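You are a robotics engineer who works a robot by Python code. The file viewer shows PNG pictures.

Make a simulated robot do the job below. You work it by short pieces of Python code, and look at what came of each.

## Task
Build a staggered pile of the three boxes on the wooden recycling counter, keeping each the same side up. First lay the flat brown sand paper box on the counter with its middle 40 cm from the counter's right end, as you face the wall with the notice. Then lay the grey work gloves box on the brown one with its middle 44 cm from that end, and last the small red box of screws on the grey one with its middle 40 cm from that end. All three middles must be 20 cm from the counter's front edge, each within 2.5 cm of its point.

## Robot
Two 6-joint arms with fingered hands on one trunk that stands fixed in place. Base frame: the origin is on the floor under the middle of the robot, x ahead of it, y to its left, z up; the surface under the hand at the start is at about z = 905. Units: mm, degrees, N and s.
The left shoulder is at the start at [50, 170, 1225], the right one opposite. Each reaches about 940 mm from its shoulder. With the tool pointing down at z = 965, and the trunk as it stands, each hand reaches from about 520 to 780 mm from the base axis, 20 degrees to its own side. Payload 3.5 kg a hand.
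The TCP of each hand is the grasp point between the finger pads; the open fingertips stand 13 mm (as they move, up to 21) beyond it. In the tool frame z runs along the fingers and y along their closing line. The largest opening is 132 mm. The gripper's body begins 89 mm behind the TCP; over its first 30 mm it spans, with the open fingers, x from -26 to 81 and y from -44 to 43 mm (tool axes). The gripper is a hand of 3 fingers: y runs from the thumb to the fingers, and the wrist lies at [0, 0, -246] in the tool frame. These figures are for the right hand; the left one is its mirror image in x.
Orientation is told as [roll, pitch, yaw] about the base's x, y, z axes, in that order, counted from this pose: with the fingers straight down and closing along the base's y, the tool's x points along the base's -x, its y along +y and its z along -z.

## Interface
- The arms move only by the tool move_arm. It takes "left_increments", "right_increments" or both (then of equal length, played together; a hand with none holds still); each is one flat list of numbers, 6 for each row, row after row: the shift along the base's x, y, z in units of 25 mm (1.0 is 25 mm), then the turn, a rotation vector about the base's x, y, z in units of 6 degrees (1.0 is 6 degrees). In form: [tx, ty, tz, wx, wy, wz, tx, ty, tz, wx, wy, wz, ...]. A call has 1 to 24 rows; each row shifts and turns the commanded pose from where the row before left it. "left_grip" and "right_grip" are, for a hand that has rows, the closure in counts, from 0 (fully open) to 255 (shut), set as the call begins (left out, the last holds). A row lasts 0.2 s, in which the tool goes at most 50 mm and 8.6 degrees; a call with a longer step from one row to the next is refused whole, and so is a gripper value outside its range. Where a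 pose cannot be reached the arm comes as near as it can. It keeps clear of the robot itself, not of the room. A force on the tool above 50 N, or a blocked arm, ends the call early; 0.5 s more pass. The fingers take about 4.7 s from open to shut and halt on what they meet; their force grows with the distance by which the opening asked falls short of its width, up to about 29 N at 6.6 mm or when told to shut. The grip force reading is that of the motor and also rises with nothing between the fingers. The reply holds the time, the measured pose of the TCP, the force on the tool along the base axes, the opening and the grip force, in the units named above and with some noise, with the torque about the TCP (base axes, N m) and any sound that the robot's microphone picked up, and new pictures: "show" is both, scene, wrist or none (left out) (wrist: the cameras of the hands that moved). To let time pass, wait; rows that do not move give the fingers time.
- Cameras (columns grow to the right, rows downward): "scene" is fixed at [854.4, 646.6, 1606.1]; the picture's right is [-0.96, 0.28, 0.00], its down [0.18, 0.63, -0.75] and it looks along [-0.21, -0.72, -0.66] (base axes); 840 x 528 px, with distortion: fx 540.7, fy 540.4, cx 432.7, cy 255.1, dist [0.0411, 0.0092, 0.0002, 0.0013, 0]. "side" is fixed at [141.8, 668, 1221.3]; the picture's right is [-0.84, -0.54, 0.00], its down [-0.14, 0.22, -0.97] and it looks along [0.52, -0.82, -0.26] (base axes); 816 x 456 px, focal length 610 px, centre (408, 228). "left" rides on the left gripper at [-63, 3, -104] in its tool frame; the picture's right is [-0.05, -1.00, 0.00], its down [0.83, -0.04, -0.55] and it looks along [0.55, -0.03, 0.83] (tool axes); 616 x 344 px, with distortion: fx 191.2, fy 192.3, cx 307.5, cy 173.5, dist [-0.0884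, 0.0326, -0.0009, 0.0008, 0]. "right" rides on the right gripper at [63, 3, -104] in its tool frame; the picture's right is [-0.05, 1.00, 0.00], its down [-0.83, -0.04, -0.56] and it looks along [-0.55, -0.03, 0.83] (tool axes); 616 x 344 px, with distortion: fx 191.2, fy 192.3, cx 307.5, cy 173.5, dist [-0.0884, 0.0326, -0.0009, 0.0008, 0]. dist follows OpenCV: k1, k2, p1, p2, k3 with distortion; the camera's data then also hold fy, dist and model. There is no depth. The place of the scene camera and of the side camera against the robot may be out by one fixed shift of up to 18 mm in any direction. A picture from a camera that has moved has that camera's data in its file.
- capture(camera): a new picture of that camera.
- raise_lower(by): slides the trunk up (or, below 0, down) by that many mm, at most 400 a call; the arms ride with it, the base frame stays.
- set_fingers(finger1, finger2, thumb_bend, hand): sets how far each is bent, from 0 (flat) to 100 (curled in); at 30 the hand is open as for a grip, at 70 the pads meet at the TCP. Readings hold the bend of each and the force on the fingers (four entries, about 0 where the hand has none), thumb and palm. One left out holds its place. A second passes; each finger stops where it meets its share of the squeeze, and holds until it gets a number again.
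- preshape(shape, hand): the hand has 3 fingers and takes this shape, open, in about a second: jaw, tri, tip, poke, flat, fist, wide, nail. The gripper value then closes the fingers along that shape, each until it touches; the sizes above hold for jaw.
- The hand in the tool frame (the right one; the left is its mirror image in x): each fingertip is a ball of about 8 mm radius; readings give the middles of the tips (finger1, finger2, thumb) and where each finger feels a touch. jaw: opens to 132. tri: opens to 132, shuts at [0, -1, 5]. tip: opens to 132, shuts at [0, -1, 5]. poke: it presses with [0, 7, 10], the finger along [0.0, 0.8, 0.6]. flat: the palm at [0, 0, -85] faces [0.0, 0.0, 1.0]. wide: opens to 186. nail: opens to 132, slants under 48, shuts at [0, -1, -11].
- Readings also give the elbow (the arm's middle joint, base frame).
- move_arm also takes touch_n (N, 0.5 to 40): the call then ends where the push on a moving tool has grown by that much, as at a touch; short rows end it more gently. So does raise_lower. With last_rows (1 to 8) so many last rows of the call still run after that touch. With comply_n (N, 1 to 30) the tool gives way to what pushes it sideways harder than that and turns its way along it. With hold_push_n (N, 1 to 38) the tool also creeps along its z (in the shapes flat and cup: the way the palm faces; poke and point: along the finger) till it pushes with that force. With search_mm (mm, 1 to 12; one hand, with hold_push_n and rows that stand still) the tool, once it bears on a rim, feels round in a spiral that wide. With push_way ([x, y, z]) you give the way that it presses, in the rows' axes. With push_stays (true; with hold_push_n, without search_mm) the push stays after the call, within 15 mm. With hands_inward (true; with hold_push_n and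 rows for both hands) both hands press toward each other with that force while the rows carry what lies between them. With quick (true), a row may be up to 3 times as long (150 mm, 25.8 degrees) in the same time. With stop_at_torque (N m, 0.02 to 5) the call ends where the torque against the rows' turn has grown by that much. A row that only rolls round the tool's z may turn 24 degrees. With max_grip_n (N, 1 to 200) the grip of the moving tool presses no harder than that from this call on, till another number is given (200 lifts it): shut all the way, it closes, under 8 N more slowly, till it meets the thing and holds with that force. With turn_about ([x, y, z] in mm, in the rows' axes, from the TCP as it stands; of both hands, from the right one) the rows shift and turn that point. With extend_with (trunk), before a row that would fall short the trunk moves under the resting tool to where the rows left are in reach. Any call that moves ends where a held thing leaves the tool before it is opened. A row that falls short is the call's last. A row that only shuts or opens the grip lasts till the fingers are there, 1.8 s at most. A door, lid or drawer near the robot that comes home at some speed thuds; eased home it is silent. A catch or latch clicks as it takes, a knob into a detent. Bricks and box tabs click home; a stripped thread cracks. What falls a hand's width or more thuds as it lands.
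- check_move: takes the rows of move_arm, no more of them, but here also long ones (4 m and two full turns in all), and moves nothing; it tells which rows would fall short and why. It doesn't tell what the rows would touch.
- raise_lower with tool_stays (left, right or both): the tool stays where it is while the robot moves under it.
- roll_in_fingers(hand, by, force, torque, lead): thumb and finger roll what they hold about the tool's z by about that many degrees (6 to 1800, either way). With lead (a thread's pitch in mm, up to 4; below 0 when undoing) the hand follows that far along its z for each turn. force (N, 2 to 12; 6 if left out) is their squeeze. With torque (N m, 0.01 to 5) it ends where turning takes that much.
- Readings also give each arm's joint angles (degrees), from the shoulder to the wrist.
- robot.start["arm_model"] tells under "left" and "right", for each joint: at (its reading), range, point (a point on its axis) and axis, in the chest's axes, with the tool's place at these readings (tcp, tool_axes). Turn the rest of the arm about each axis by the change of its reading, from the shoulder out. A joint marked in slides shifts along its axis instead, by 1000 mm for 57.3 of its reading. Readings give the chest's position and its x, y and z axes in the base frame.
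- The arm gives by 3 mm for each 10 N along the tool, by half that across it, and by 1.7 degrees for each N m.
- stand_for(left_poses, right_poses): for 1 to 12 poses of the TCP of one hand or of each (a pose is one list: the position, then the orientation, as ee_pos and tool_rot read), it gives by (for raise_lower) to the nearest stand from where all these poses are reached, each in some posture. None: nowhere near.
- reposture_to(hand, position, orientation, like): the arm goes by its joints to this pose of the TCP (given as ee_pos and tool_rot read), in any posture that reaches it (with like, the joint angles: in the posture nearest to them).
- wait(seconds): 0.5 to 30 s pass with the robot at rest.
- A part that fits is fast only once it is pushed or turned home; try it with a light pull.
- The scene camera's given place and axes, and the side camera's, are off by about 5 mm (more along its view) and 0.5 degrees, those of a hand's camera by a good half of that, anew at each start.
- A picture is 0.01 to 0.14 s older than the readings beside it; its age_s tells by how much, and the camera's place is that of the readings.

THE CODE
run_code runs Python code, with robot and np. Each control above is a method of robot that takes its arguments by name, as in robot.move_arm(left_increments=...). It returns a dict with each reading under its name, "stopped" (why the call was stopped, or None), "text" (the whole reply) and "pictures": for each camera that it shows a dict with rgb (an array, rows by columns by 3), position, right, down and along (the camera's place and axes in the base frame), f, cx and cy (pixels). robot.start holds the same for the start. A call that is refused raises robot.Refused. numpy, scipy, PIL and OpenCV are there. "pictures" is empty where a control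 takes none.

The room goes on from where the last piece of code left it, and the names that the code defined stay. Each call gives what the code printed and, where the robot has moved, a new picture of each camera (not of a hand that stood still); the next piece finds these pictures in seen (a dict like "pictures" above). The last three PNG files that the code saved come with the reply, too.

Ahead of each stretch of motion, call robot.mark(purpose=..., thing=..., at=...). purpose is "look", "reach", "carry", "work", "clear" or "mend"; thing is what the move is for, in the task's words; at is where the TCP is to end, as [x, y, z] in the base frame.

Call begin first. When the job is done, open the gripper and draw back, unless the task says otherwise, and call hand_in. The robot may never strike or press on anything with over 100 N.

Request:
begin()

```text
The code runs in /workdir/runs/start0.
time_s: 0.0
left_ee_pos: [588.7, 116.6, 1224.7]
left_tool_rot: [0.1, 0.1, 0.0]
left_ft_force: [0.4, -0.2, -0.2]
left_ft_torque: [0.01, -0.03, 0.0]
left_width: 132.0
left_grasp_force: 0.1
left_shape: jaw
left_bend: [30.0, 30.0, 30.0]
left_finger forces: [0.0, 0.0, 0.0, 0.0, 0.1, 0.0]
left_fingertips: [[-12.6, 73.5, 4.8], [11.6, 74.3, 4.4], [0.0, -74.5, 4.2]]
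left_joint angles: [-5.5, 114.7, 0.0, 9.9, 0.0, -114.7, 95.5]
left_elbow: [496.1, 126.3, 1429.4]
right_ee_pos: [539.9, -397.8, 1141.7]
right_tool_rot: [-0.1, 0.0, -0.1]
right_ft_force: [-0.5, -0.8, -0.5]
right_ft_torque: [0.03, 0.01, 0.0]
right_width: 131.9
right_grasp_force: 0.1
right_shape: jaw
right_bend: [30.0, 30.0, 30.0]
right_finger forces: [0.1, 0.0, 0.0, 0.2, 0.0, 0.0]
right_fingertips: [[12.5, 74.3, 5.2], [-12.6, 73.5, 5.2], [-0.8, -75.0, 3.9]]
right_joint angles: [24.9, 106.9, 0.0, 8.2, 0.0, -106.9, -114.7]
right_elbow: [452.1, -355.9, 1360.2]
trunk travel left (down, up): [-710.0, 0.0]
chest position: [1.4, -0.5, 1224.8]
chest axes: [[1.0, 0.0, -0.001], [0.0, 1.0, 0.0003], [0.001, -0.0003, 1.0]]
at 0 s; pictures: scene, right, left, side
```

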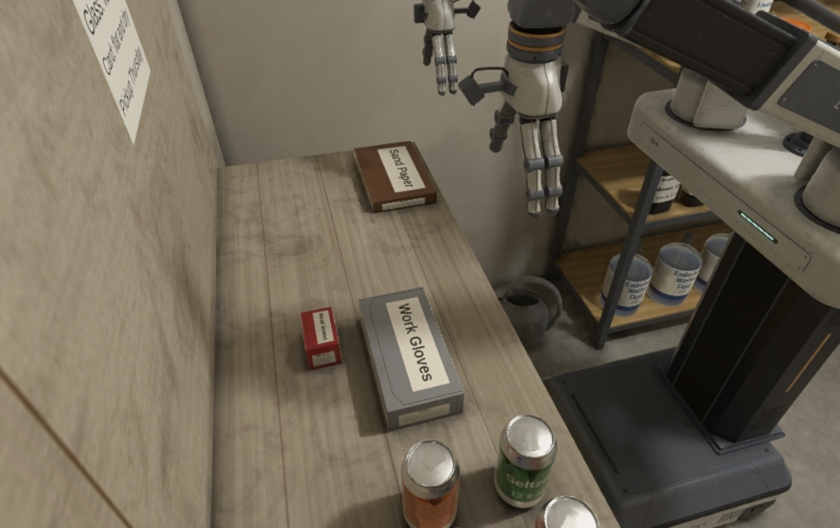

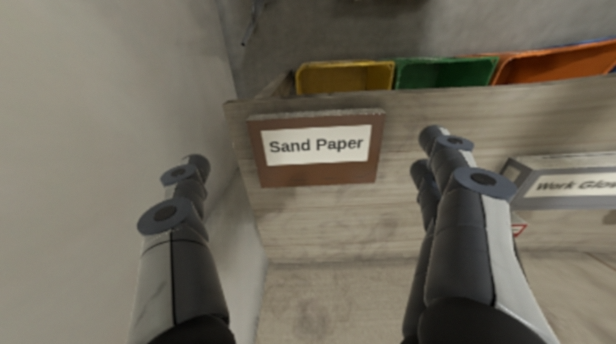

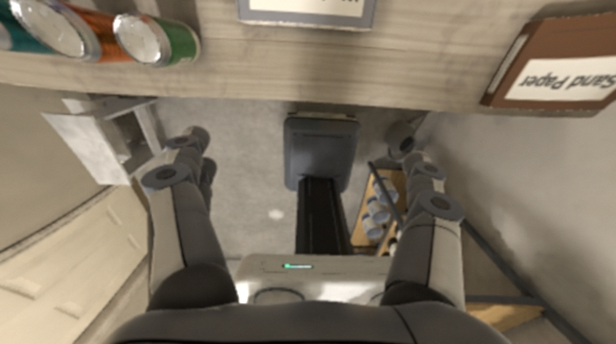

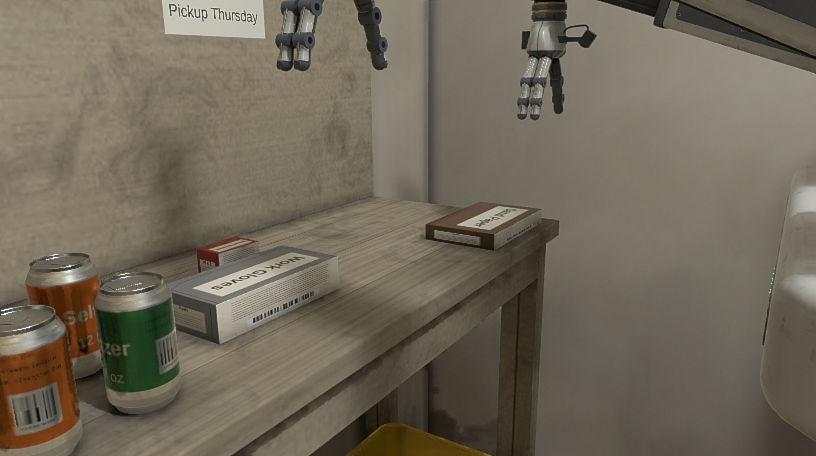

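```python
import numpy as np, cv2, os
from PIL import Image
print(os.getcwd())
S=robot.start
print(S.keys())
P=S['pictures']
for k,v in P.items():
    print(k,{a:(b if a!='rgb' else b.shape) for a,b in v.items()})
print(S['arm_model'])
def crop(pic,x0,y0,x1,y1,s,name,grid=10):
    im=pic['rgb'] if isinstance(pic,dict) else pic
    c=im[y0:y1,x0:x1]
    c=cv2.resize(c,None,fx=s,fy=s,interpolation=cv2.INTER_CUBIC).copy()
    if grid:
        for x in range((x0//grid+1)*grid,x1,grid):
            X=int((x-x0+0.5)*s)
            cv2.line(c,(X,0),(X,6),(255,255,0),1)
            if x%(2*grid)==0: cv2.putText(c,str(x),(X-12,18),cv2.FONT_HERSHEY_SIMPLEX,0.4,(255,255,0),1)
        for y in range((y0//grid+1)*grid,y1,grid):
            Y=int((y-y0+0.5)*s)
            cv2.line(c,(0,Y),(6,Y),(255,255,0),1)
            if y%(2*grid)==0: cv2.putText(c,str(y),(8,Y+4),cv2.FONT_HERSHEY_SIMPLEX,0.4,(255,255,0),1)
    Image.fromarray(c).save(name)
crop(P['scene'],200,120,480,260,4,'a.png')
crop(P['scene'],280,270,500,450,5,'b.png')
crop(P['side'],400,180,580,280,6,'c.png')
```

```text
/workdir/runs/start0
dict_keys(['stopped', 'text', 'time_s', 'left_ee_pos', 'left_tool_rot', 'left_ft_force', 'left_ft_torque', 'left_width', 'left_grasp_force', 'left_shape', 'left_bend', 'left_finger forces', 'left_fingertips', 'left_joint angles', 'left_elbow', 'right_ee_pos', 'right_tool_rot', 'right_ft_force', 'right_ft_torque', 'right_width', 'right_grasp_force', 'right_shape', 'right_bend', 'right_finger forces', 'right_fingertips', 'right_joint angles', 'right_elbow', 'trunk travel left (down, up)', 'chest position', 'chest axes', 'pictures', 'arm_model'])
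scene {'position': array([ 854.4,  646.6, 1606.1]), 'right': array([-0.9601,  0.2795,  0.    ]), 'down': array([ 0.1838,  0.6314, -0.7533]), 'along': array([-0.2106, -0.7233, -0.6576]), 'f': 540.7, 'cx': 432.7, 'cy': 255.1, 'fy': 540.4, 'dist': array([0.0411, 0.0092, 0.0002, 0.0013, 0.    ]), 'model': 'radial', 'age_s': 0.103, 'rgb': (528, 840, 3)}
right {'position': array([ 478.1, -393.3, 1246. ]), 'right': array([0.0548, 0.9985, 0.0012]), 'down': array([ 0.8306, -0.0462,  0.5549]), 'along': array([ 0.5542, -0.0293, -0.8319]), 'f': 191.2, 'cx': 307.5, 'cy': 173.5, 'fy': 192.3, 'dist': array([-0.0884,  0.0326, -0.0009,  0.0008,  0.    ]), 'model': 'radial', 'age_s': 0.028, 'rgb': (344, 616, 3)}
left {'position': array([ 651.9,  121.8, 1330.9]), 'right': array([ 5.360e-02, -9.986e-01, -1.000e-04]), 'down': array([-0.8305, -0.0447,  0.5552]), 'along': array([-0.5545, -0.0296, -0.8316]), 'f': 191.2, 'cx': 307.5, 'cy': 173.5, 'fy': 192.3, 'dist': array([-0.0884,  0.0326, -0.0009,  0.0008,  0.    ]), 'model': 'radial', 'age_s': 0.03, 'rgb': (344, 616, 3)}
side {'position': array([ 141.8,  668. , 1221.3]), 'right': array([-0.8437, -0.5368,  0.    ]), 'down': array([-0.1382,  0.2172, -0.9663]), 'along': array([ 0.5187, -0.8153, -0.2574]), 'f': 610.0, 'cx': 408.0, 'cy': 228.0, 'age_s': 0.057, 'rgb': (456, 816, 3)}
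{'left': {'at': [-5.55, 114.69, 0.0, 9.94, 0.0, -114.69, 95.54], 'range': [[-107.0, 107.0], [38.0, 138.0], [0.0, 0.0], [0.0, 16.0], [-164.0, 164.0], [-115.0, 115.0], [-172.0, 172.0]], 'point': [[49.0, 170.4, -129.3], [48.8, 170.4, 0.7], [320.0, 144.1, 126.3], [494.9, 127.2, 207.3], [494.9, 127.2, 207.3], [585.3, 118.4, 249.2], [585.3, 118.4, 184.2]], 'axis': [[-0.001, 0.0003, 1.0], [-0.0966, -0.9953, 0.0003], [0.0, 0.0, 0.0], [0.9039, -0.0877, 0.4187], [-0.9039, 0.0877, -0.4187], [-0.0966, -0.9953, 0.0003], [-0.001, 0.0003, 1.0]], 'slides': [False, False, False, True, False, False, False], 'tcp': [585.5, 118.3, 2.9], 'tool_axes': [[-1.0, 0.0, -0.001], [0.0, 1.0, -0.0003], [0.001, -0.0003, -1.0]]}, 'right': {'at': [24.89, 106.93, 0.0, 8.21, 0.04, -106.88, -114.74], 'range': [[-107.0, 107.0], [38.0, 138.0], [0.0, 0.0], [0.0, 16.0], [-164.0, 164.0], [-115.0, 115.0], [-172.0, 172.0]], 'point': [[49.0, -169.6, -129.1], [48.8, -169.6, 0.9], [309.1, -290.4, 88.5], [450.7, -356.1, 136.2], [450.7, -356.1, 136.2], [537.5, -396.4, 165.4], [537.6, -396.4, 100.4]], 'axis': [[0.001, -0.0003, -1.0], [-0.421, -0.9071, -0.0001], [0.0, 0.0, 0.0], [0.8675, -0.4026, 0.2921], [0.8675, -0.4026, 0.2921], [-0.4208, -0.9072, -0.0007], [0.002, -0.0001, -1.0]], 'slides': [False, False, False, True, False, False, False], 'tcp': [538.0, -396.4, -80.9], 'tool_axes': [[-1.0, 0.0025, -0.002], [0.0025, 1.0, -0.0001], [0.002, -0.0001, -1.0]]}}
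at 0 s; pictures: a.png, b.png, c.png
```

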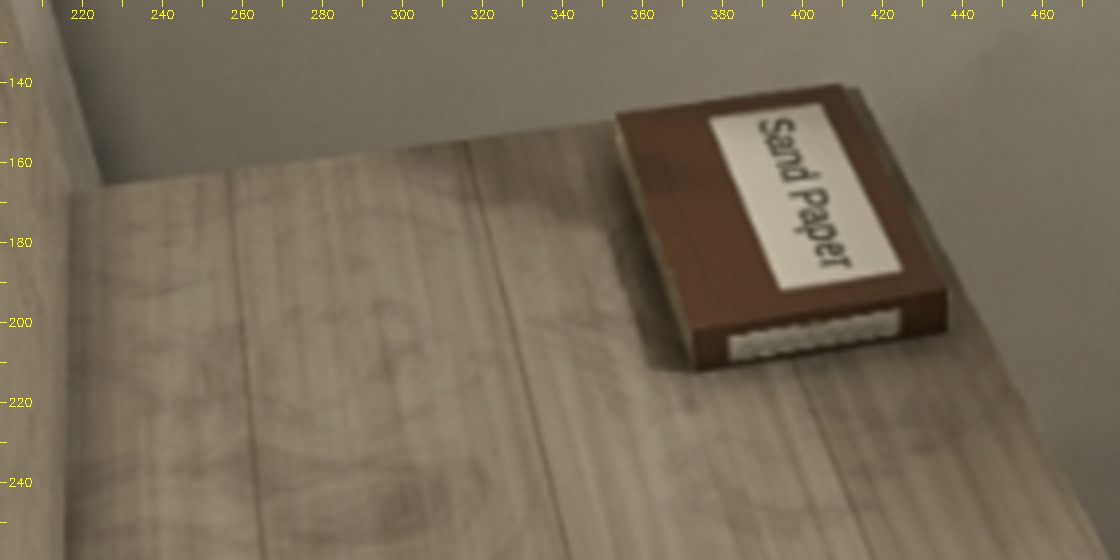

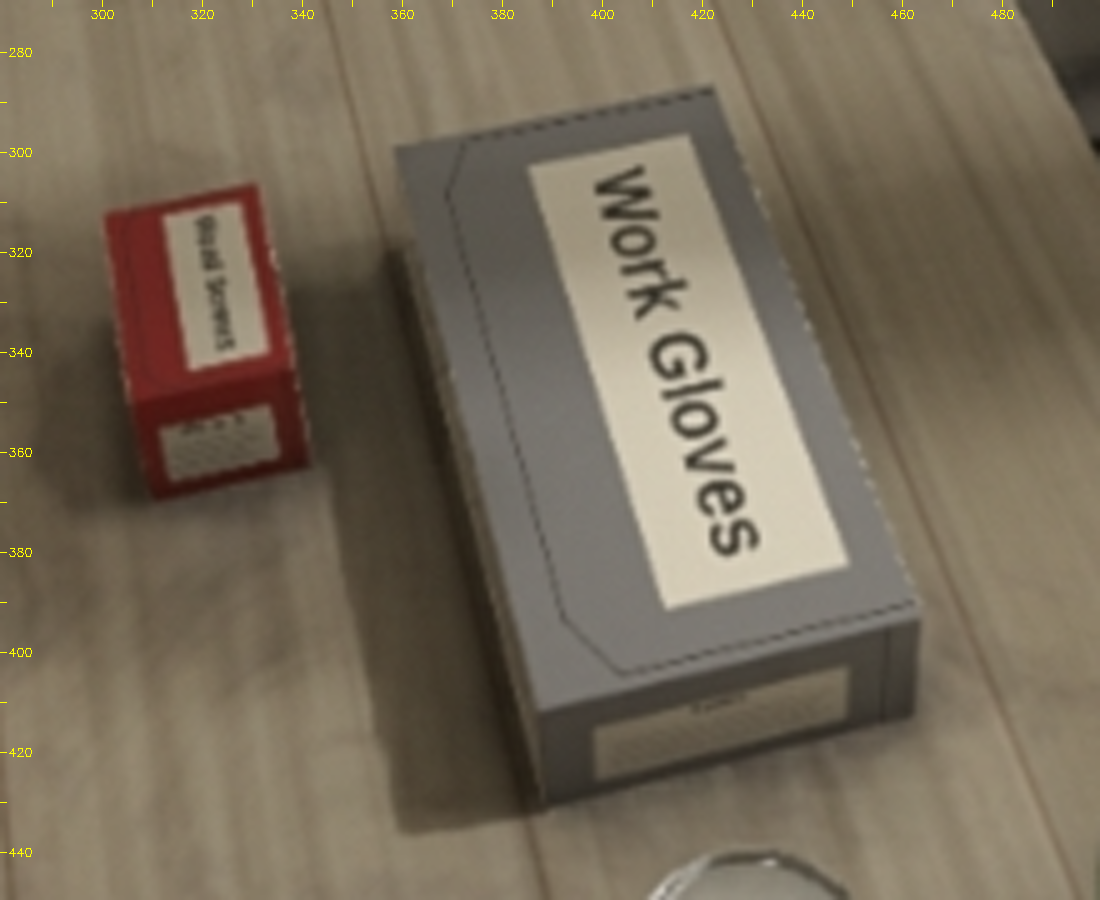

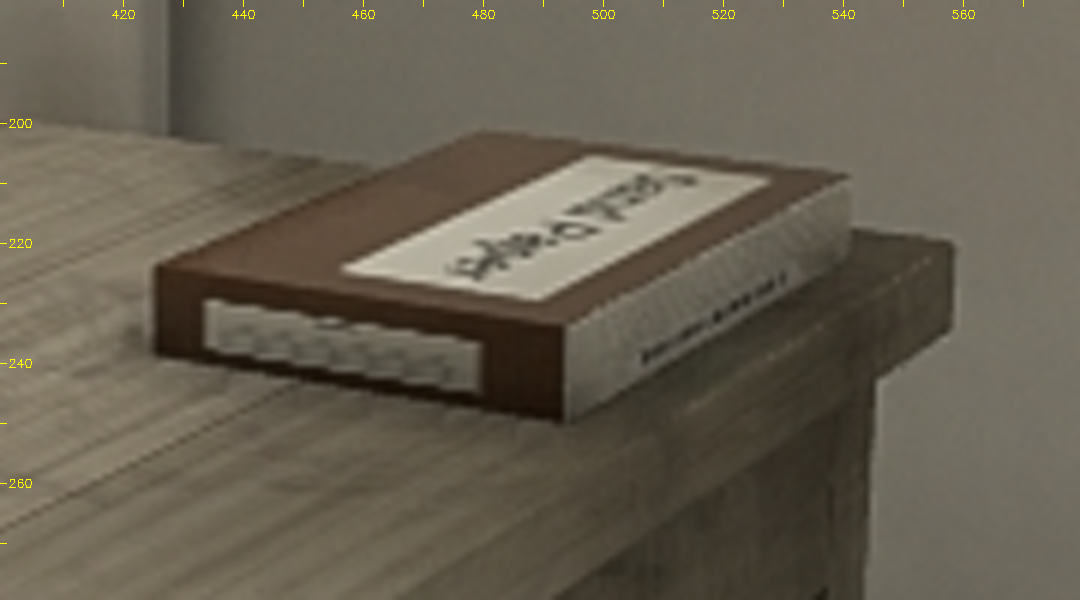

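```python
crop(P['right'],210,80,410,200,6,'a.png')
crop(P['side'],160,225,350,350,6,'b.png')
crop(P['left'],200,0,616,140,3,'c.png')
```

```text
at 0 s; pictures: a.png, b.png, c.png
```

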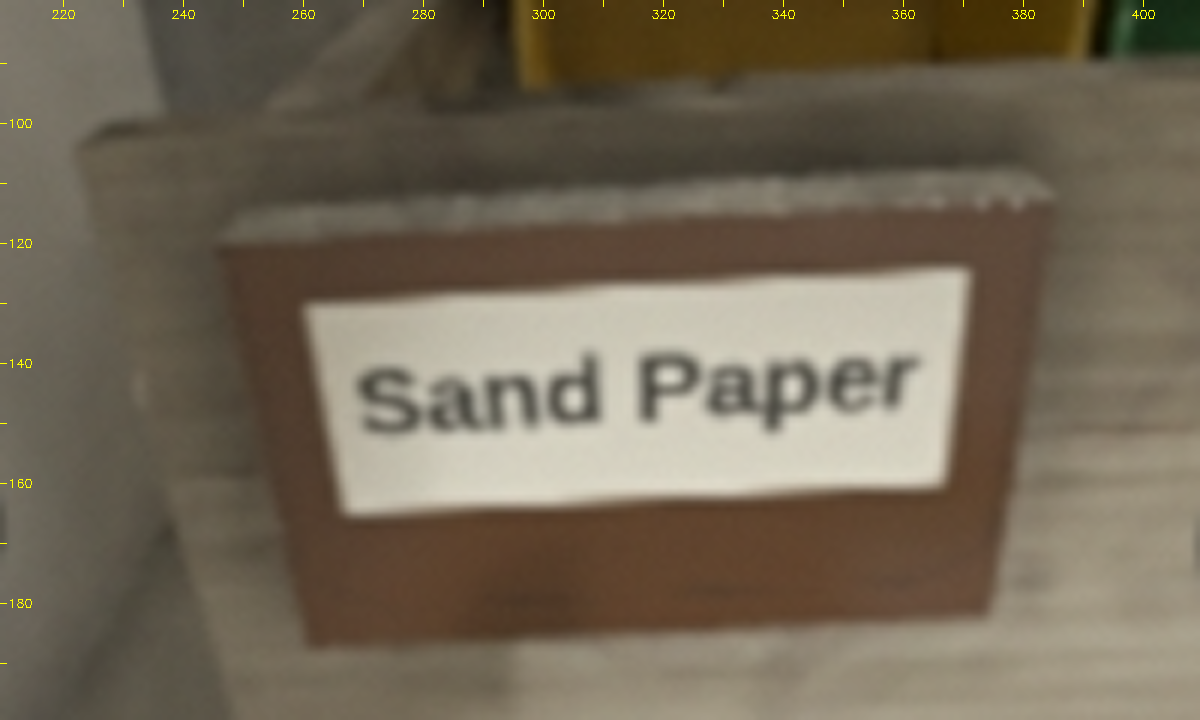

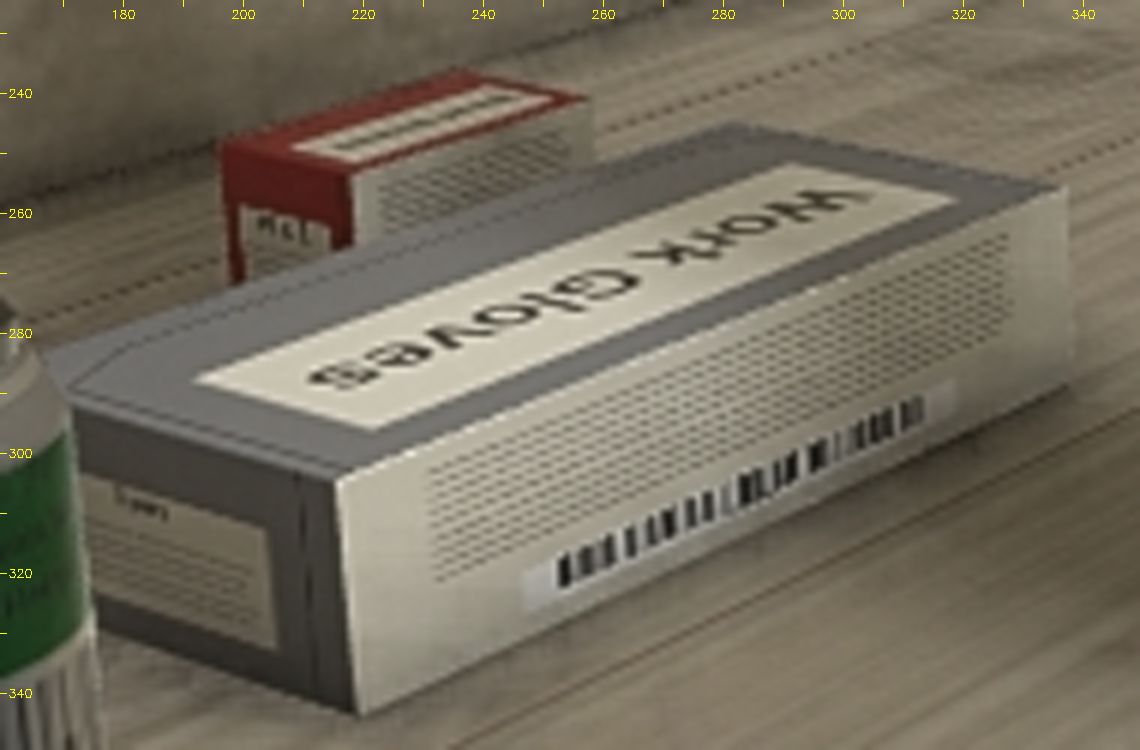

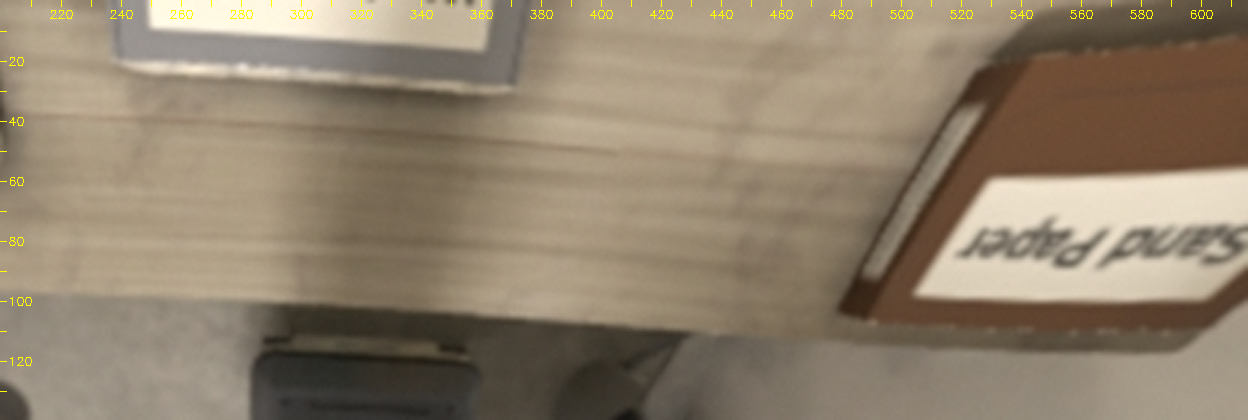

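```python
from scipy.optimize import least_squares
from scipy.spatial.transform import Rotation as Rot
def camR(c): return np.array([c['right'],c['down'],c['along']])
def proj(c,X,d=None):
    X=np.atleast_2d(X).astype(float); R=camR(c); p=np.array(c['position'],float)
    if d is not None:
        p=p+R.T@d[:3]; R=Rot.from_rotvec(np.radians(d[3:6])).as_matrix()@R
    Y=(X-p)@R.T; x=Y[:,0]/Y[:,2]; y=Y[:,1]/Y[:,2]
    k=c.get('dist',np.zeros(5)); r2=x*x+y*y; g=1+k[0]*r2+k[1]*r2**2+k[4]*r2**3
    xd=x*g+2*k[2]*x*y+k[3]*(r2+2*x*x); yd=y*g+k[2]*(r2+2*y*y)+2*k[3]*x*y
    return np.c_[c['f']*xd+c['cx'],c.get('fy',c['f'])*yd+c['cy']]
def ray(c,uv,d=None):
    K=np.array([[c['f'],0,c['cx']],[0,c.get('fy',c['f']),c['cy']],[0,0,1]])
    n=cv2.undistortPointsIter(np.array([[uv]],float),K,np.array(c.get('dist',np.zeros(5)),float),None,None,(3,100,1e-9))[0,0]
    R=camR(c); p=np.array(c['position'],float)
    if d is not None:
        p=p+R.T@d[:3]; R=Rot.from_rotvec(np.radians(d[3:6])).as_matrix()@R
    v=R.T@np.array([n[0],n[1],1]); return p,v/np.linalg.norm(v)
def onz(c,uv,z,d=None):
    p,v=ray(c,uv,d); return p+v*(z-p[2])/v[2]
def U(x0,y0,s): return lambda X,Y:(X/s+x0-0.5,Y/s+y0-0.5)
def corner(b,z0,n):
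    cx,cy,yaw,w,l,h=b; a=np.radians(yaw)
    dx=(-w/2 if n[0]=='F' else w/2); dy=(l/2 if n[1]=='L' else -l/2)
    return np.array([cx+dx*np.cos(a)-dy*np.sin(a),cy+dx*np.sin(a)+dy*np.cos(a),z0+(h if n[2]=='T' else 0)])
obs=[]
def add(cam,u,obj,**kw):
    for n,p in kw.items(): obs.append((cam,obj,n,u(*p)))
add('scene',U(200,120,4),'brown',BRT=(615,113),FRT=(841,84),FLT=(947,289),BLT=(694,330),BLD=(697,372),FLD=(947,331))
add('scene',U(200,120,4),'ctr',FR=(860,89))
add('scene',U(280,270,5),'grey',BRT=(395,147),FRT=(714,86),FLT=(922,612),BLT=(537,711),BLD=(546,808),FLD=(914,715))
add('scene',U(280,270,5),'red',BRT=(104,213),FRT=(258,184),FLT=(297,367),BLT=(132,401),BLD=(152,500),FLD=(311,466))
add('side',U(400,180,6),'brown',BLT=(155,266),BLD=(156,354),FLT=(565,326),FLD=(565,422),FRT=(850,176),FRD=(850,260),BRT=(480,130))
add('side',U(400,180,6),'ctr',FR=(955,243))
add('side',U(160,225,6),'grey',FLT=(335,480),FLD=(358,715),FRT=(1065,186),FRD=(1075,380),BRT=(735,121))
add('side',U(160,225,6),'red',BLT=(218,146),FLT=(353,175),FRT=(591,97),BRT=(462,68))
add('right',U(210,80,6),'brown',FRT=(218,247),FLT=(1056,203),BLT=(990,615),BRT=(308,648),FRD=(240,213),FLD=(1025,168))
add('right',U(210,80,6),'ctr',FR=(76,150))
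add('left',U(200,0,3),'grey',FLT=(115,62),FRT=(518,88))
add('left',U(200,0,3),'brown',FLT=(872,320),FLD=(838,310),BLT=(1030,60),BLD=(978,70),FRT=(1205,330))
add('left',U(200,0,3),'ctr',FR=(1180,352))
cams=['scene','side','right','left']
def unpack(x):
    return dict(brown=x[0:6],grey=x[6:12],red=x[12:18]),x[18:21],{c:x[21+6*i:27+6*i] for i,c in enumerate(cams)}
def res(x,show=False):
    B,C,D=unpack(x); r=[]
    for cam,o,n,uv in obs:
        X=C if o=='ctr' else corner(B[o],C[2],n)
        e=proj(P[cam],X,D[cam])[0]-uv; r+=list(e/0.6)
        if show: print(cam,o,n,e.round(1))
    for c in cams:
        s=(10,0.5) if c in('scene','side') else (3,0.3)
        r+=list(D[c][:3]/s[0])+list(D[c][3:]/s[1])
    r.append((C[2]-905)/4)
    return np.array(r)
x0=np.r_[590,-380,0,130,200,30, 680,120,0,110,220,45, 790,100,0,50,80,45, 500,-520,905, np.zeros(24)]
f=least_squares(res,x0,loss='soft_l1'); B,C,D=unpack(f.x); res(f.x,True)
np.set_printoptions(suppress=True,precision=2)
print(B,C,D)
sd=np.sqrt(np.diag(np.linalg.inv(f.jac.T@f.jac))); print(sd[:21])
u=U(200,120,4)
for p in [(104,186),(600,121),(70,190),(66,555),(1112,558)]: print(onz(P['scene'],u(*p),C[2],D['scene']))
for p in [(541,378),(603,527)]: print(onz(P['scene'],p,C[2],D['scene']))
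for p in [(0,82),(100,92),(210,98),(400,109)]: print(onz(P['left'],p,C[2],D['left']))
for p in [(431,464),(529,437),(569,520)]: print('can',onz(P['scene'],p,C[2]+122,D['scene']))
```

```text
scene brown BRT [0.6 0.4]
scene brown FRT [0.1 0. ]
scene brown FLT [0. 0.]
scene brown BLT [-0.1 -0.2]
scene brown BLD [0.1 0.2]
scene brown FLD [-0.1  0.2]
scene ctr FR [-0.4 -0.9]
scene grey BRT [-0.1 -0. ]
scene grey FRT [-0.  -0.4]
scene grey FLT [-0.2  0.8]
scene grey BLT [ 0.3 -0.3]
scene grey BLD [ 0.1 -0.1]
scene grey FLD [-0.  -0.1]
scene red BRT [0.  0.2]
scene red FRT [ 0.  -0.1]
scene red FLT [-0.4 -0.2]
scene red BLT [-0.2  0.1]
scene red BLD [0.3 0.3]
scene red FLD [ 0.1 -0. ]
side brown BLT [0.3 0.1]
side brown BLD [0.1 0. ]
side brown FLT [0.2 0.5]
side brown FLD [-0.3  0. ]
side brown FRT [0.1 0.2]
side brown FRD [-0.6 -0.4]
side brown BRT [0.6 0.3]
side ctr FR [-0.3 -0.7]
side grey FLT [0.1 0.1]
side grey FLD [-0.1  0. ]
side grey FRT [0.3 0.2]
side grey FRD [-0.2 -0.2]
side grey BRT [-0.5 -0.3]
side red BLT [ 0.1 -0.4]
side red FLT [-0.1 -0.1]
side red FRT [0.3 0.1]
side red BRT [-0.1  0.5]
right brown FRT [-0.3 -0.3]
right brown FLT [ 0.1 -0.6]
right brown BLT [-0.2  0.2]
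right brown BRT [ 0.3 -0.1]
right brown FRD [0.4 0.2]
right brown FLD [-0.3  0.6]
right ctr FR [ 0. -0.]
left grey FLT [ 0.1 -0.1]
left grey FRT [-0.1  0.3]
left brown FLT [-1.6  0.3]
left brown FLD [-0.3  0.5]
left brown BLT [ 1.6 -0.6]
left brown BLD [-0.6  0.1]
left brown FRT [ 0.5 -0.4]
left ctr FR [-0.3  0.3]
{'brown': array([ 642.78, -387.94,   -0.02,  138.03,  228.  ,   28.15]), 'grey': array([739.4 , 126.28,  -0.1 , 108.9 , 218.99,  48.56]), 'red': array([863.5 ,  60.14,   0.  ,  49.04,  78.92,  48.36])} [ 551.73 -546.53  906.71] {'scene': array([-0.15,  8.15,  6.28,  0.03, -0.27,  0.35]), 'side': array([-4.91,  2.86,  7.95, -0.1 ,  0.15, -0.21]), 'right': array([-1.47, -1.44,  6.15, -0.  ,  0.08, -0.04]), 'left': array([-1.84,  4.54, -3.17,  0.08, -0.31, -0.14])}
[3.9  3.6  0.24 1.12 1.95 0.73 3.91 3.14 0.26 1.13 1.73 0.76 4.29 3.21
 0.53 0.81 1.09 0.98 4.13 4.6  3.48]
[1010.7  -547.35  906.71]
[ 717.44 -546.05  906.71]
[1029.66 -547.87  906.71]
[1029.58 -211.62  906.71]
[549.85 -74.34 906.71]
[549.68 211.67 906.71]
[570.57 431.66 906.71]
[551.66 740.86 906.71]
[552.91 572.78 906.71]
[549.49 329.76 906.71]
[547.63 -93.98 906.71]
can [ 768.85  360.23 1028.71]
can [ 651.71  359.66 1028.71]
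can [ 650.52  454.77 1028.71]
at 0 s; pictures: none, as the robot has not moved
```

```python
crop(P['side'],260,0,420,90,7,'a.png')
crop(P['side'],490,0,620,130,7,'b.png')
crop(P['scene'],400,0,600,230,4,'c.png')
def Rrpy(r): return Rot.from_euler('xyz',r,degrees=True)
def row(p0,R0,p1,R1): return list((np.array(p1)-np.array(p0))/25)+list(np.degrees((R1*R0.inv()).as_rotvec())/6)
p0=S['right_ee_pos'];R0=Rrpy(S['right_tool_rot'])
def ori(yaw,pitch=0,roll=0):
    # pitch>0: fingers lean forward (+x); roll>0: fingers lean to +y
    return Rot.from_euler('y',-pitch,degrees=True)*Rot.from_euler('x',roll,degrees=True)*Rot.from_euler('z',yaw,degrees=True)
for p,o in [((643,-388,925),ori(-90)),((751,-146.5,925),ori(-90)),((751,-146.5,925),ori(-90,2)),((751,-146.5,925),ori(-90,3)),((751,-146.5,925),ori(-90,4))]:
    r=robot.check_move(right_increments=row(p0,R0,p,o)); print(p,o.as_euler('xyz',degrees=True),r['text'])
    r=robot.stand_for(right_poses=[list(p)+list(o.as_euler('xyz',degrees=True))]); print('   ',r['text'])
```

```text
(643, -388, 925) [  0.   0. -90.] every row is in reach
right fingertips at the last pose, as now bent (base frame): [[716.0, -375.0, 921.0], [716.0, -399.0, 921.0], [567.0, -387.0, 922.0]]
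    by: 0.0
(751, -146.5, 925) [  0.   0. -90.] right hand would fall short: row 1 (row 1: joint 3 at its end (1 is at the shoulder); short by 8.0 mm and 2.0 degrees; no clear posture reaches the last pose from here; it does with the tool turned by [0.0, -15.0, 0.0] degrees about the base axes; with extend_with the robot looks for a place from which the rows are in reach)
right fingertips at the last pose, as now bent (base frame): [[824.0, -134.0, 921.0], [824.0, -158.0, 921.0], [675.0, -145.0, 922.0]]
    by: None
(751, -146.5, 925) [  2.   0. -90.] every row is in reach
right fingertips at the last pose, as now bent (base frame): [[824.0, -134.0, 924.0], [824.0, -158.0, 924.0], [675.0, -145.0, 919.0]]
    by: None
(751, -146.5, 925) [  3.   0. -90.] every row is in reach
right fingertips at the last pose, as now bent (base frame): [[824.0, -134.0, 925.0], [824.0, -158.0, 925.0], [675.0, -145.0, 918.0]]
    by: None
(751, -146.5, 925) [  4.  -0. -90.] every row is in reach
right fingertips at the last pose, as now bent (base frame): [[824.0, -134.0, 926.0], [824.0, -158.0, 926.0], [676.0, -145.0, 917.0]]
    by: None
at 0 s; pictures: scene, side, a.png, b.png, c.png
```

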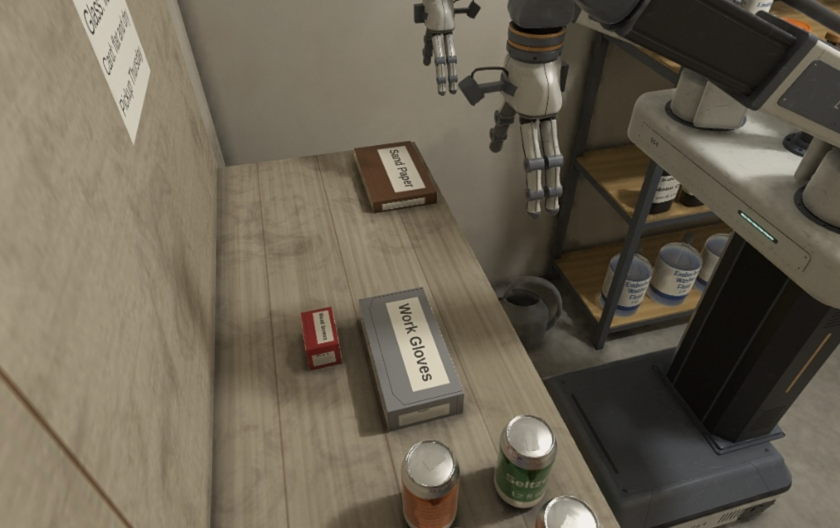

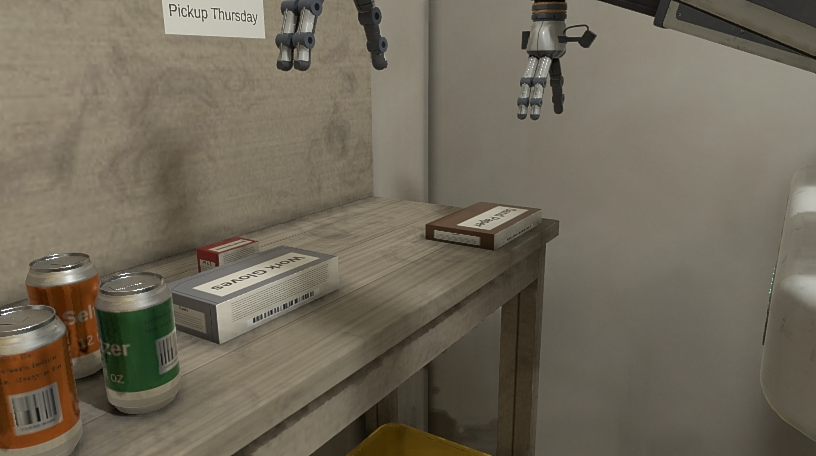

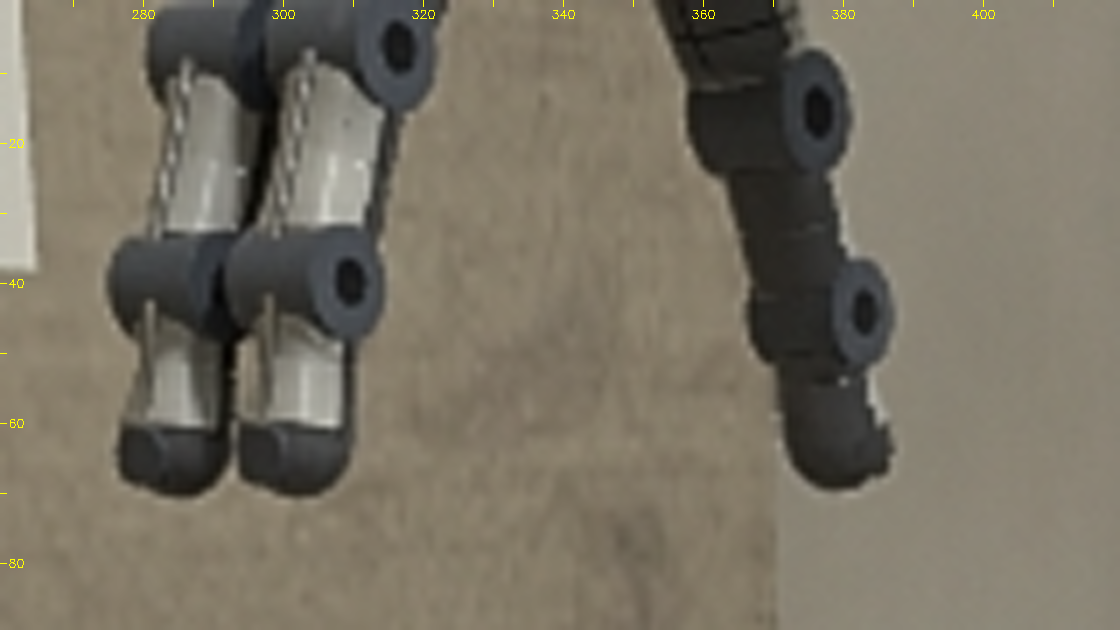

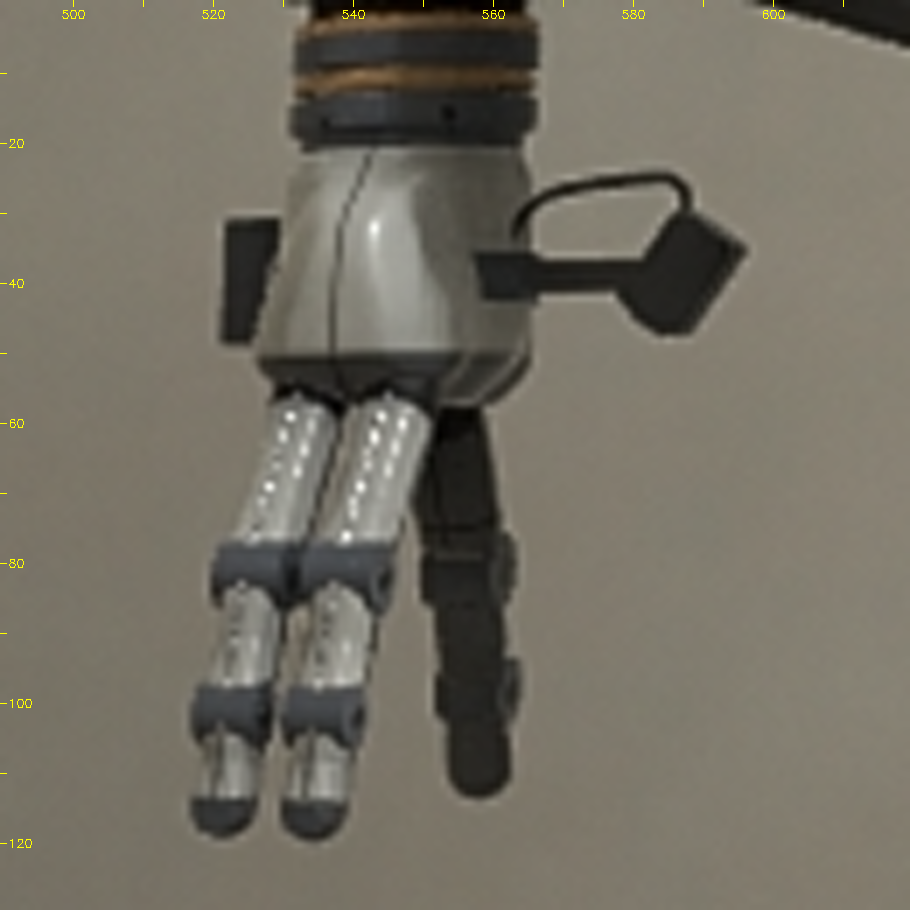

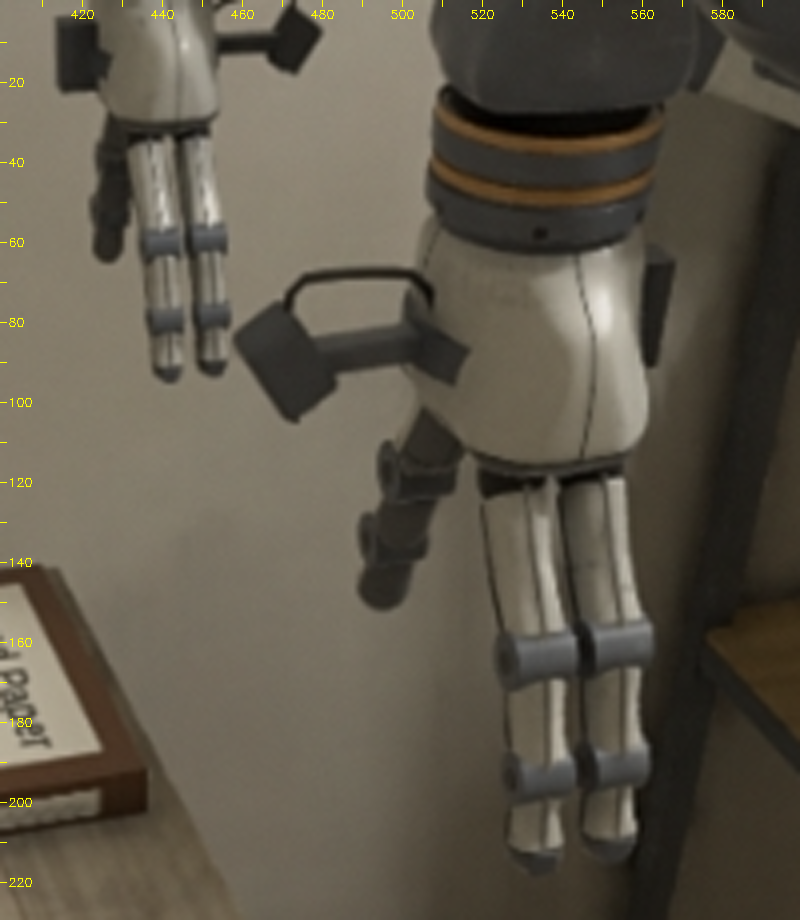

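```python
T0=np.diag([-1.,1,-1])
def toolR(rot): return Rrpy(rot).as_matrix()@T0
def tips(r,h): return np.array(r[h+'_ee_pos'])+np.array(r[h+'_fingertips'])@toolR(r[h+'_tool_rot']).T
tl,tr=tips(S,'left'),tips(S,'right')
known=[]
u=U(260,0,7); known+=[('side',tl[0],u(178,443)),('side',tl[1],u(298,443)),('side',tl[2],u(833,440))]
u=U(490,0,7); known+=[('side',tr[1],u(222,808)),('side',tr[0],u(315,811)),('side',tr[2],u(479,768))]
u=U(400,0,4); known+=[('scene',tl[0],u(535,848)),('scene',tl[1],u(609,836)),('scene',tl[2],u(382,587)),('scene',tr[1],u(168,366)),('scene',tr[0],u(212,360)),('scene',tr[2],u(107,248))]
for c,X,uv in known: print(c,(proj(P[c],X,D[c])[0]-uv).round(1))
def res2(x):
    B,C,D=unpack(x)
    return np.r_[res(x),np.concatenate([(proj(P[c],X,D[c])[0]-uv)/0.8 for c,X,uv in known])]
f=least_squares(res2,f.x,loss='soft_l1'); B,C,D=unpack(f.x); print(B,C,D)
print(np.sqrt(np.diag(np.linalg.inv(f.jac.T@f.jac)))[:21])
for c,X,uv in known: print(c,(proj(P[c],X,D[c])[0]-uv).round(1))
pl=S['left_ee_pos'];Rl=Rrpy(S['left_tool_rot'])
for p,o in [((739,126,935),ori(-90,8,-28)),((751,-106.5,963),ori(-90,8,-28)),((751,-106.5,963),ori(-90,7,-28)),((751,-106.5,963),ori(-90,8,-22)),((863,60,935),ori(0,32)),((863,60,935),ori(0,35)),((863,60,1050),ori(0,35)),((751,-146,1010),ori(0,35))]:
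    r=robot.check_move(left_increments=row(pl,Rl,p,o)); print(p,o.as_euler('xyz',degrees=True),r['text'])
```

```text
side [0.1 0.8]
side [0.3 0.2]
side [0.5 1.1]
side [0.5 0. ]
side [1.1 0.2]
side [ 0.2 -0.1]
scene [-3.7 -0.7]
scene [-2.7 -1. ]
scene [-1.   0.6]
scene [-0.9 -0.1]
scene [0.4 0.2]
scene [-0.1 -0.5]
{'brown': array([ 642.32, -389.47,   -0.17,  137.88,  227.8 ,   28.12]), 'grey': array([740.5 , 123.72,  -0.3 , 108.74, 218.56,  48.42]), 'red': array([864.13,  57.39,  -0.16,  48.93,  78.78,  48.25])} [ 550.92 -547.76  906.66] {'scene': array([-5.15,  7.5 ,  9.6 ,  0.01, -0.49,  0.3 ]), 'side': array([-7.21,  2.75, 10.92, -0.11, -0.03, -0.25]), 'right': array([-2.55, -1.78,  6.24, -0.02,  0.16, -0.13]), 'left': array([-0.09,  3.12, -2.82,  0.06, -0.26, -0.34])}
[1.21 2.39 0.19 0.79 1.4  0.69 1.41 1.41 0.18 0.92 1.12 0.67 1.85 1.79
 0.5  0.74 0.96 0.86 1.41 3.15 1.45]
side [-0.3  0.2]
side [-0.  -0.4]
side [0.3 0.6]
side [ 0.1 -0.1]
side [0.7 0. ]
side [-0.3 -0.3]
scene [-1.  -0.2]
scene [-0.1 -0.5]
scene [0.7 0.9]
scene [-0.5  0.1]
scene [0.8 0.3]
scene [-0.1 -0.5]
(739, 126, 935) [  9.04 -27.7  -94.23] every row is in reach
left fingertips at the last pose, as now bent (base frame): [[810.0, 114.0, 948.0], [812.0, 135.0, 937.0], [663.0, 125.0, 923.0]]
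(751, -106.5, 963) [  9.04 -27.7  -94.23] every row is in reach
left fingertips at the last pose, as now bent (base frame): [[822.0, -118.0, 976.0], [824.0, -97.0, 965.0], [675.0, -107.0, 951.0]]
(751, -106.5, 963) [  7.92 -27.77 -93.71] every row is in reach
left fingertips at the last pose, as now bent (base frame): [[822.0, -118.0, 975.0], [824.0, -97.0, 964.0], [675.0, -107.0, 952.0]]
(751, -106.5, 963) [  8.62 -21.77 -93.22] every row is in reach
left fingertips at the last pose, as now bent (base frame): [[822.0, -118.0, 975.0], [824.0, -96.0, 966.0], [675.0, -107.0, 951.0]]
(863, 60, 935) [  0. -32.   0.] every row is in reach
left fingertips at the last pose, as now bent (base frame): [[874.0, 135.0, 939.0], [854.0, 135.0, 926.0], [863.0, -14.0, 934.0]]
(863, 60, 935) [  0. -35.   0.] every row is in reach
left fingertips at the last pose, as now bent (base frame): [[874.0, 135.0, 940.0], [854.0, 135.0, 926.0], [863.0, -14.0, 934.0]]
(863, 60, 1050) [  0. -35.   0.] every row is in reach
left fingertips at the last pose, as now bent (base frame): [[874.0, 135.0, 1055.0], [854.0, 135.0, 1041.0], [863.0, -14.0, 1049.0]]
(751, -146, 1010) [  0. -35.   0.] every row is in reach
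left fingertips at the last pose, as now bent (base frame): [[762.0, -71.0, 1015.0], [742.0, -71.0, 1001.0], [751.0, -220.0, 1009.0]]
at 0 s; pictures: scene, side
```

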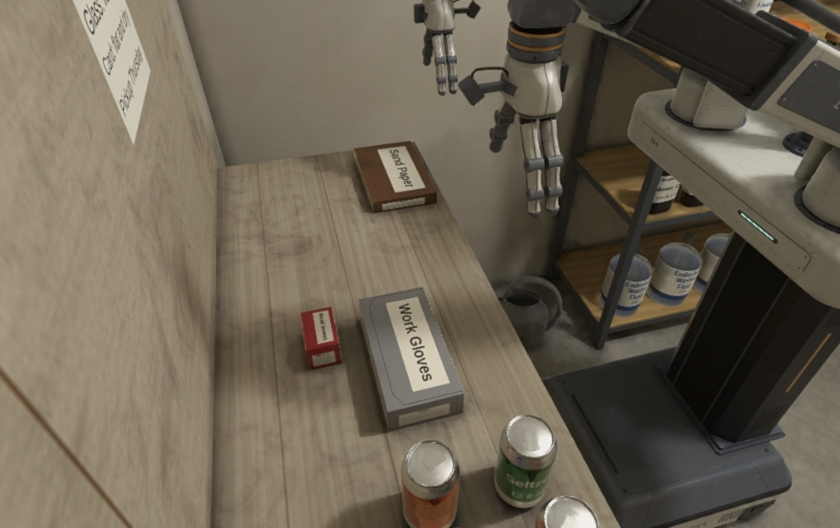

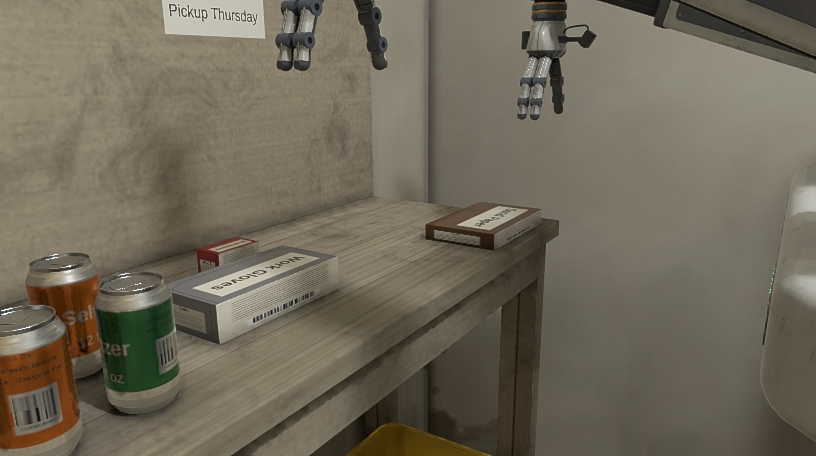

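```python
from scipy.interpolate import BSpline
from scipy.spatial.transform import Slerp
cmd={h:[np.array(S[h+'_ee_pos'],float),Rrpy(S[h+'_tool_rot'])] for h in('left','right')}
def plan(p0,R0,ctrl,R1=None,vmax=36,wmax=8.0,n=None,rot=(0,1),ramp=0.25):
    pts=np.array([p0]+[np.array(c,float) for c in ctrl]); k=min(2,len(pts)-1)
    t=np.r_[np.zeros(k),np.linspace(0,1,len(pts)-k+1),np.ones(k)]
    Q=BSpline(t,pts,k)(np.linspace(0,1,600)); s=np.r_[0,np.cumsum(np.linalg.norm(np.diff(Q,axis=0),axis=1))]
    R1=R0 if R1 is None else R1; sl=Slerp([0,1],Rot.concatenate([R0,R1]))
    tt=np.linspace(0,1,1001); v=np.minimum(1,np.minimum(tt,1-tt)/ramp); cs=np.cumsum(v); cs=(cs-cs[0])/(cs[-1]-cs[0])
    for m in ([n] if n else range(2,25)):
        fr=np.interp(np.linspace(0,1,m+1),tt,cs)
        ps=np.c_[[np.interp(fr*s[-1],s,Q[:,i]) for i in range(3)]].T
        Rs=sl(np.clip((fr-rot[0])/(rot[1]-rot[0]),0,1))
        rows=np.array([row(ps[i],Rs[i],ps[i+1],Rs[i+1]) for i in range(m)])
        if np.linalg.norm(rows[:,:3],axis=1).max()*25<=vmax and np.linalg.norm(rows[:,3:],axis=1).max()*6<=wmax: break
    return rows,ps,Rs
def rep(r,h):
    print('stopped',r['stopped'],'t',r['time_s'])
    for k in('ee_pos','tool_rot','ft_force','ft_torque','width','grasp_force','bend','finger forces','fingertips','joint angles'): print('  ',k,r.get(h+'_'+k))
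    print('   tips',tips(r,h).round(1).tolist(),'chest',r.get('chest position'))
    for k in r:
        if k not in S and k!='pictures': print('  ',k,r[k])
def go(h,ctrl,R1=None,grip=None,pk={},still=0,**kw):
    rows,ps,Rs=plan(cmd[h][0],cmd[h][1],ctrl,R1,**pk)
    if still: rows=np.vstack([rows,np.zeros((still,6))])
    a={h+'_increments':[float(x) for x in rows.ravel()]}
    ck=robot.check_move(**a)['text']
    if not ck.startswith('every row'): print(ck); raise RuntimeError('reach')
    if grip is not None: a[h+'_grip']=grip
    r=robot.move_arm(**a,**kw)
    cmd[h]=[ps[-1],Rs[-1]] if not r['stopped'] else [np.array(r[h+'_ee_pos'],float),Rrpy(r[h+'_tool_rot'])]
    rep(r,h); return r
Ob=ori(-90,3)
robot.mark(purpose='reach',thing='flat brown sand paper box',at=[642,-389,926])
r=robot.preshape(shape='wide',hand='right'); rep(r,'right')
r=go('right',[(642,-389,1060),(642,-389,975)],Ob,grip=25)
```

```text
stopped None t 0.9
   ee_pos [540.0, -397.9, 1141.2]
   tool_rot [0.0, 0.1, -0.1]
   ft_force [0.0, 0.2, 0.4]
   ft_torque [0.03, 0.02, -0.02]
   width 185.3
   grasp_force 0.0
   bend [3.0, 3.0, 0.0]
   finger forces [0.0, 0.0, 0.1, 0.1, 0.0, 0.0]
   fingertips [[12.1, 101.7, -12.2], [-12.5, 102.3, -12.0], [0.1, -100.3, -15.1]]
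   joint angles [24.9, 106.9, 0.0, 8.2, 0.0, -106.9, -114.7]
   tips [[528.1, -296.2, 1153.4], [552.7, -295.6, 1153.2], [539.8, -498.2, 1156.3]] chest [1.4, -0.5, 1224.7]
stopped None t 4.9
   ee_pos [641.2, -388.0, 975.6]
   tool_rot [3.1, -0.1, -90.0]
   ft_force [-0.4, -0.2, -0.4]
   ft_torque [0.02, 0.01, 0.0]
   width 167.7
   grasp_force 0.0
   bend [13.0, 13.0, 0.0]
   finger forces [0.0, 0.0, 0.1, 0.0, 0.1, 0.1]
   fingertips [[12.3, 92.3, -5.9], [-12.0, 91.9, -6.1], [0.0, -93.0, -7.7]]
   joint angles [20.7, 89.8, 0.0, 11.2, 1.0, -86.8, -20.8]
   tips [[733.0, -375.7, 986.5], [732.6, -400.0, 986.7], [547.9, -388.0, 978.3]] chest [1.5, -0.5, 1224.8]
   right joints allow a turn about the tool's z of [190.0, -150.0]
at 5 s; pictures: scene, right, side
```

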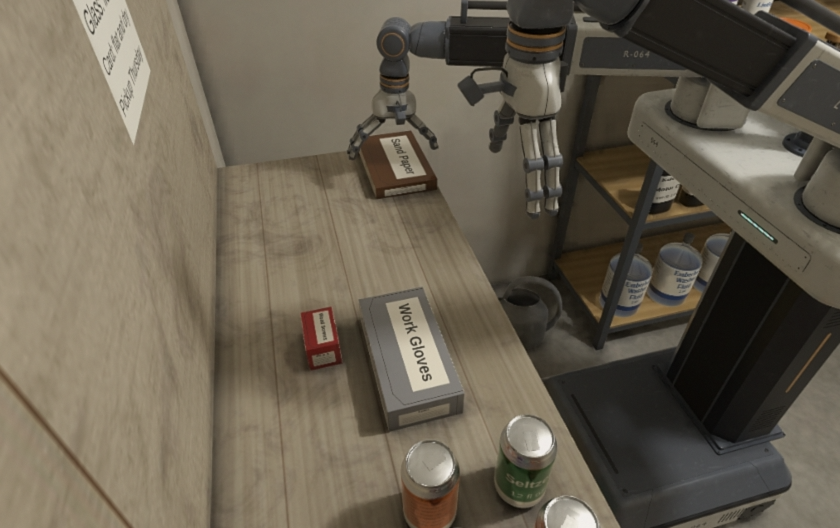

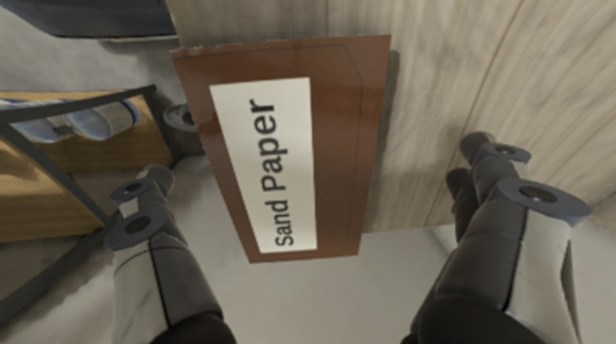

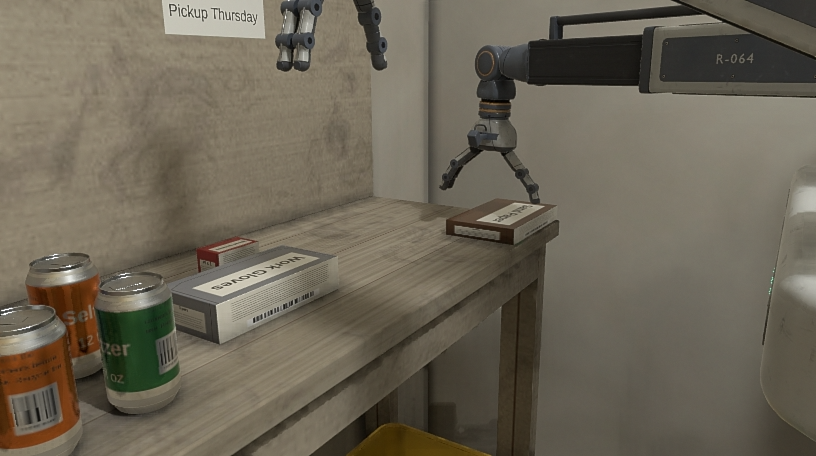

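```python
P1={k:robot.capture(camera=k)['pictures'][k] for k in('scene','side','right')}
for k in P1: print(k,np.abs(P1[k]['rgb'].astype(int)-seen[k]['rgb']).mean())
crop(P1['scene'],330,100,460,215,8,'a.png')
crop(P1['side'],420,160,580,260,7,'b.png')
crop(P1['right'],140,0,460,290,4,'c.png')
```

```text
scene 0.8009161556036556
side 0.8146858158468065
right 8.74733527131783
at 5 s; pictures: a.png, b.png, c.png
```

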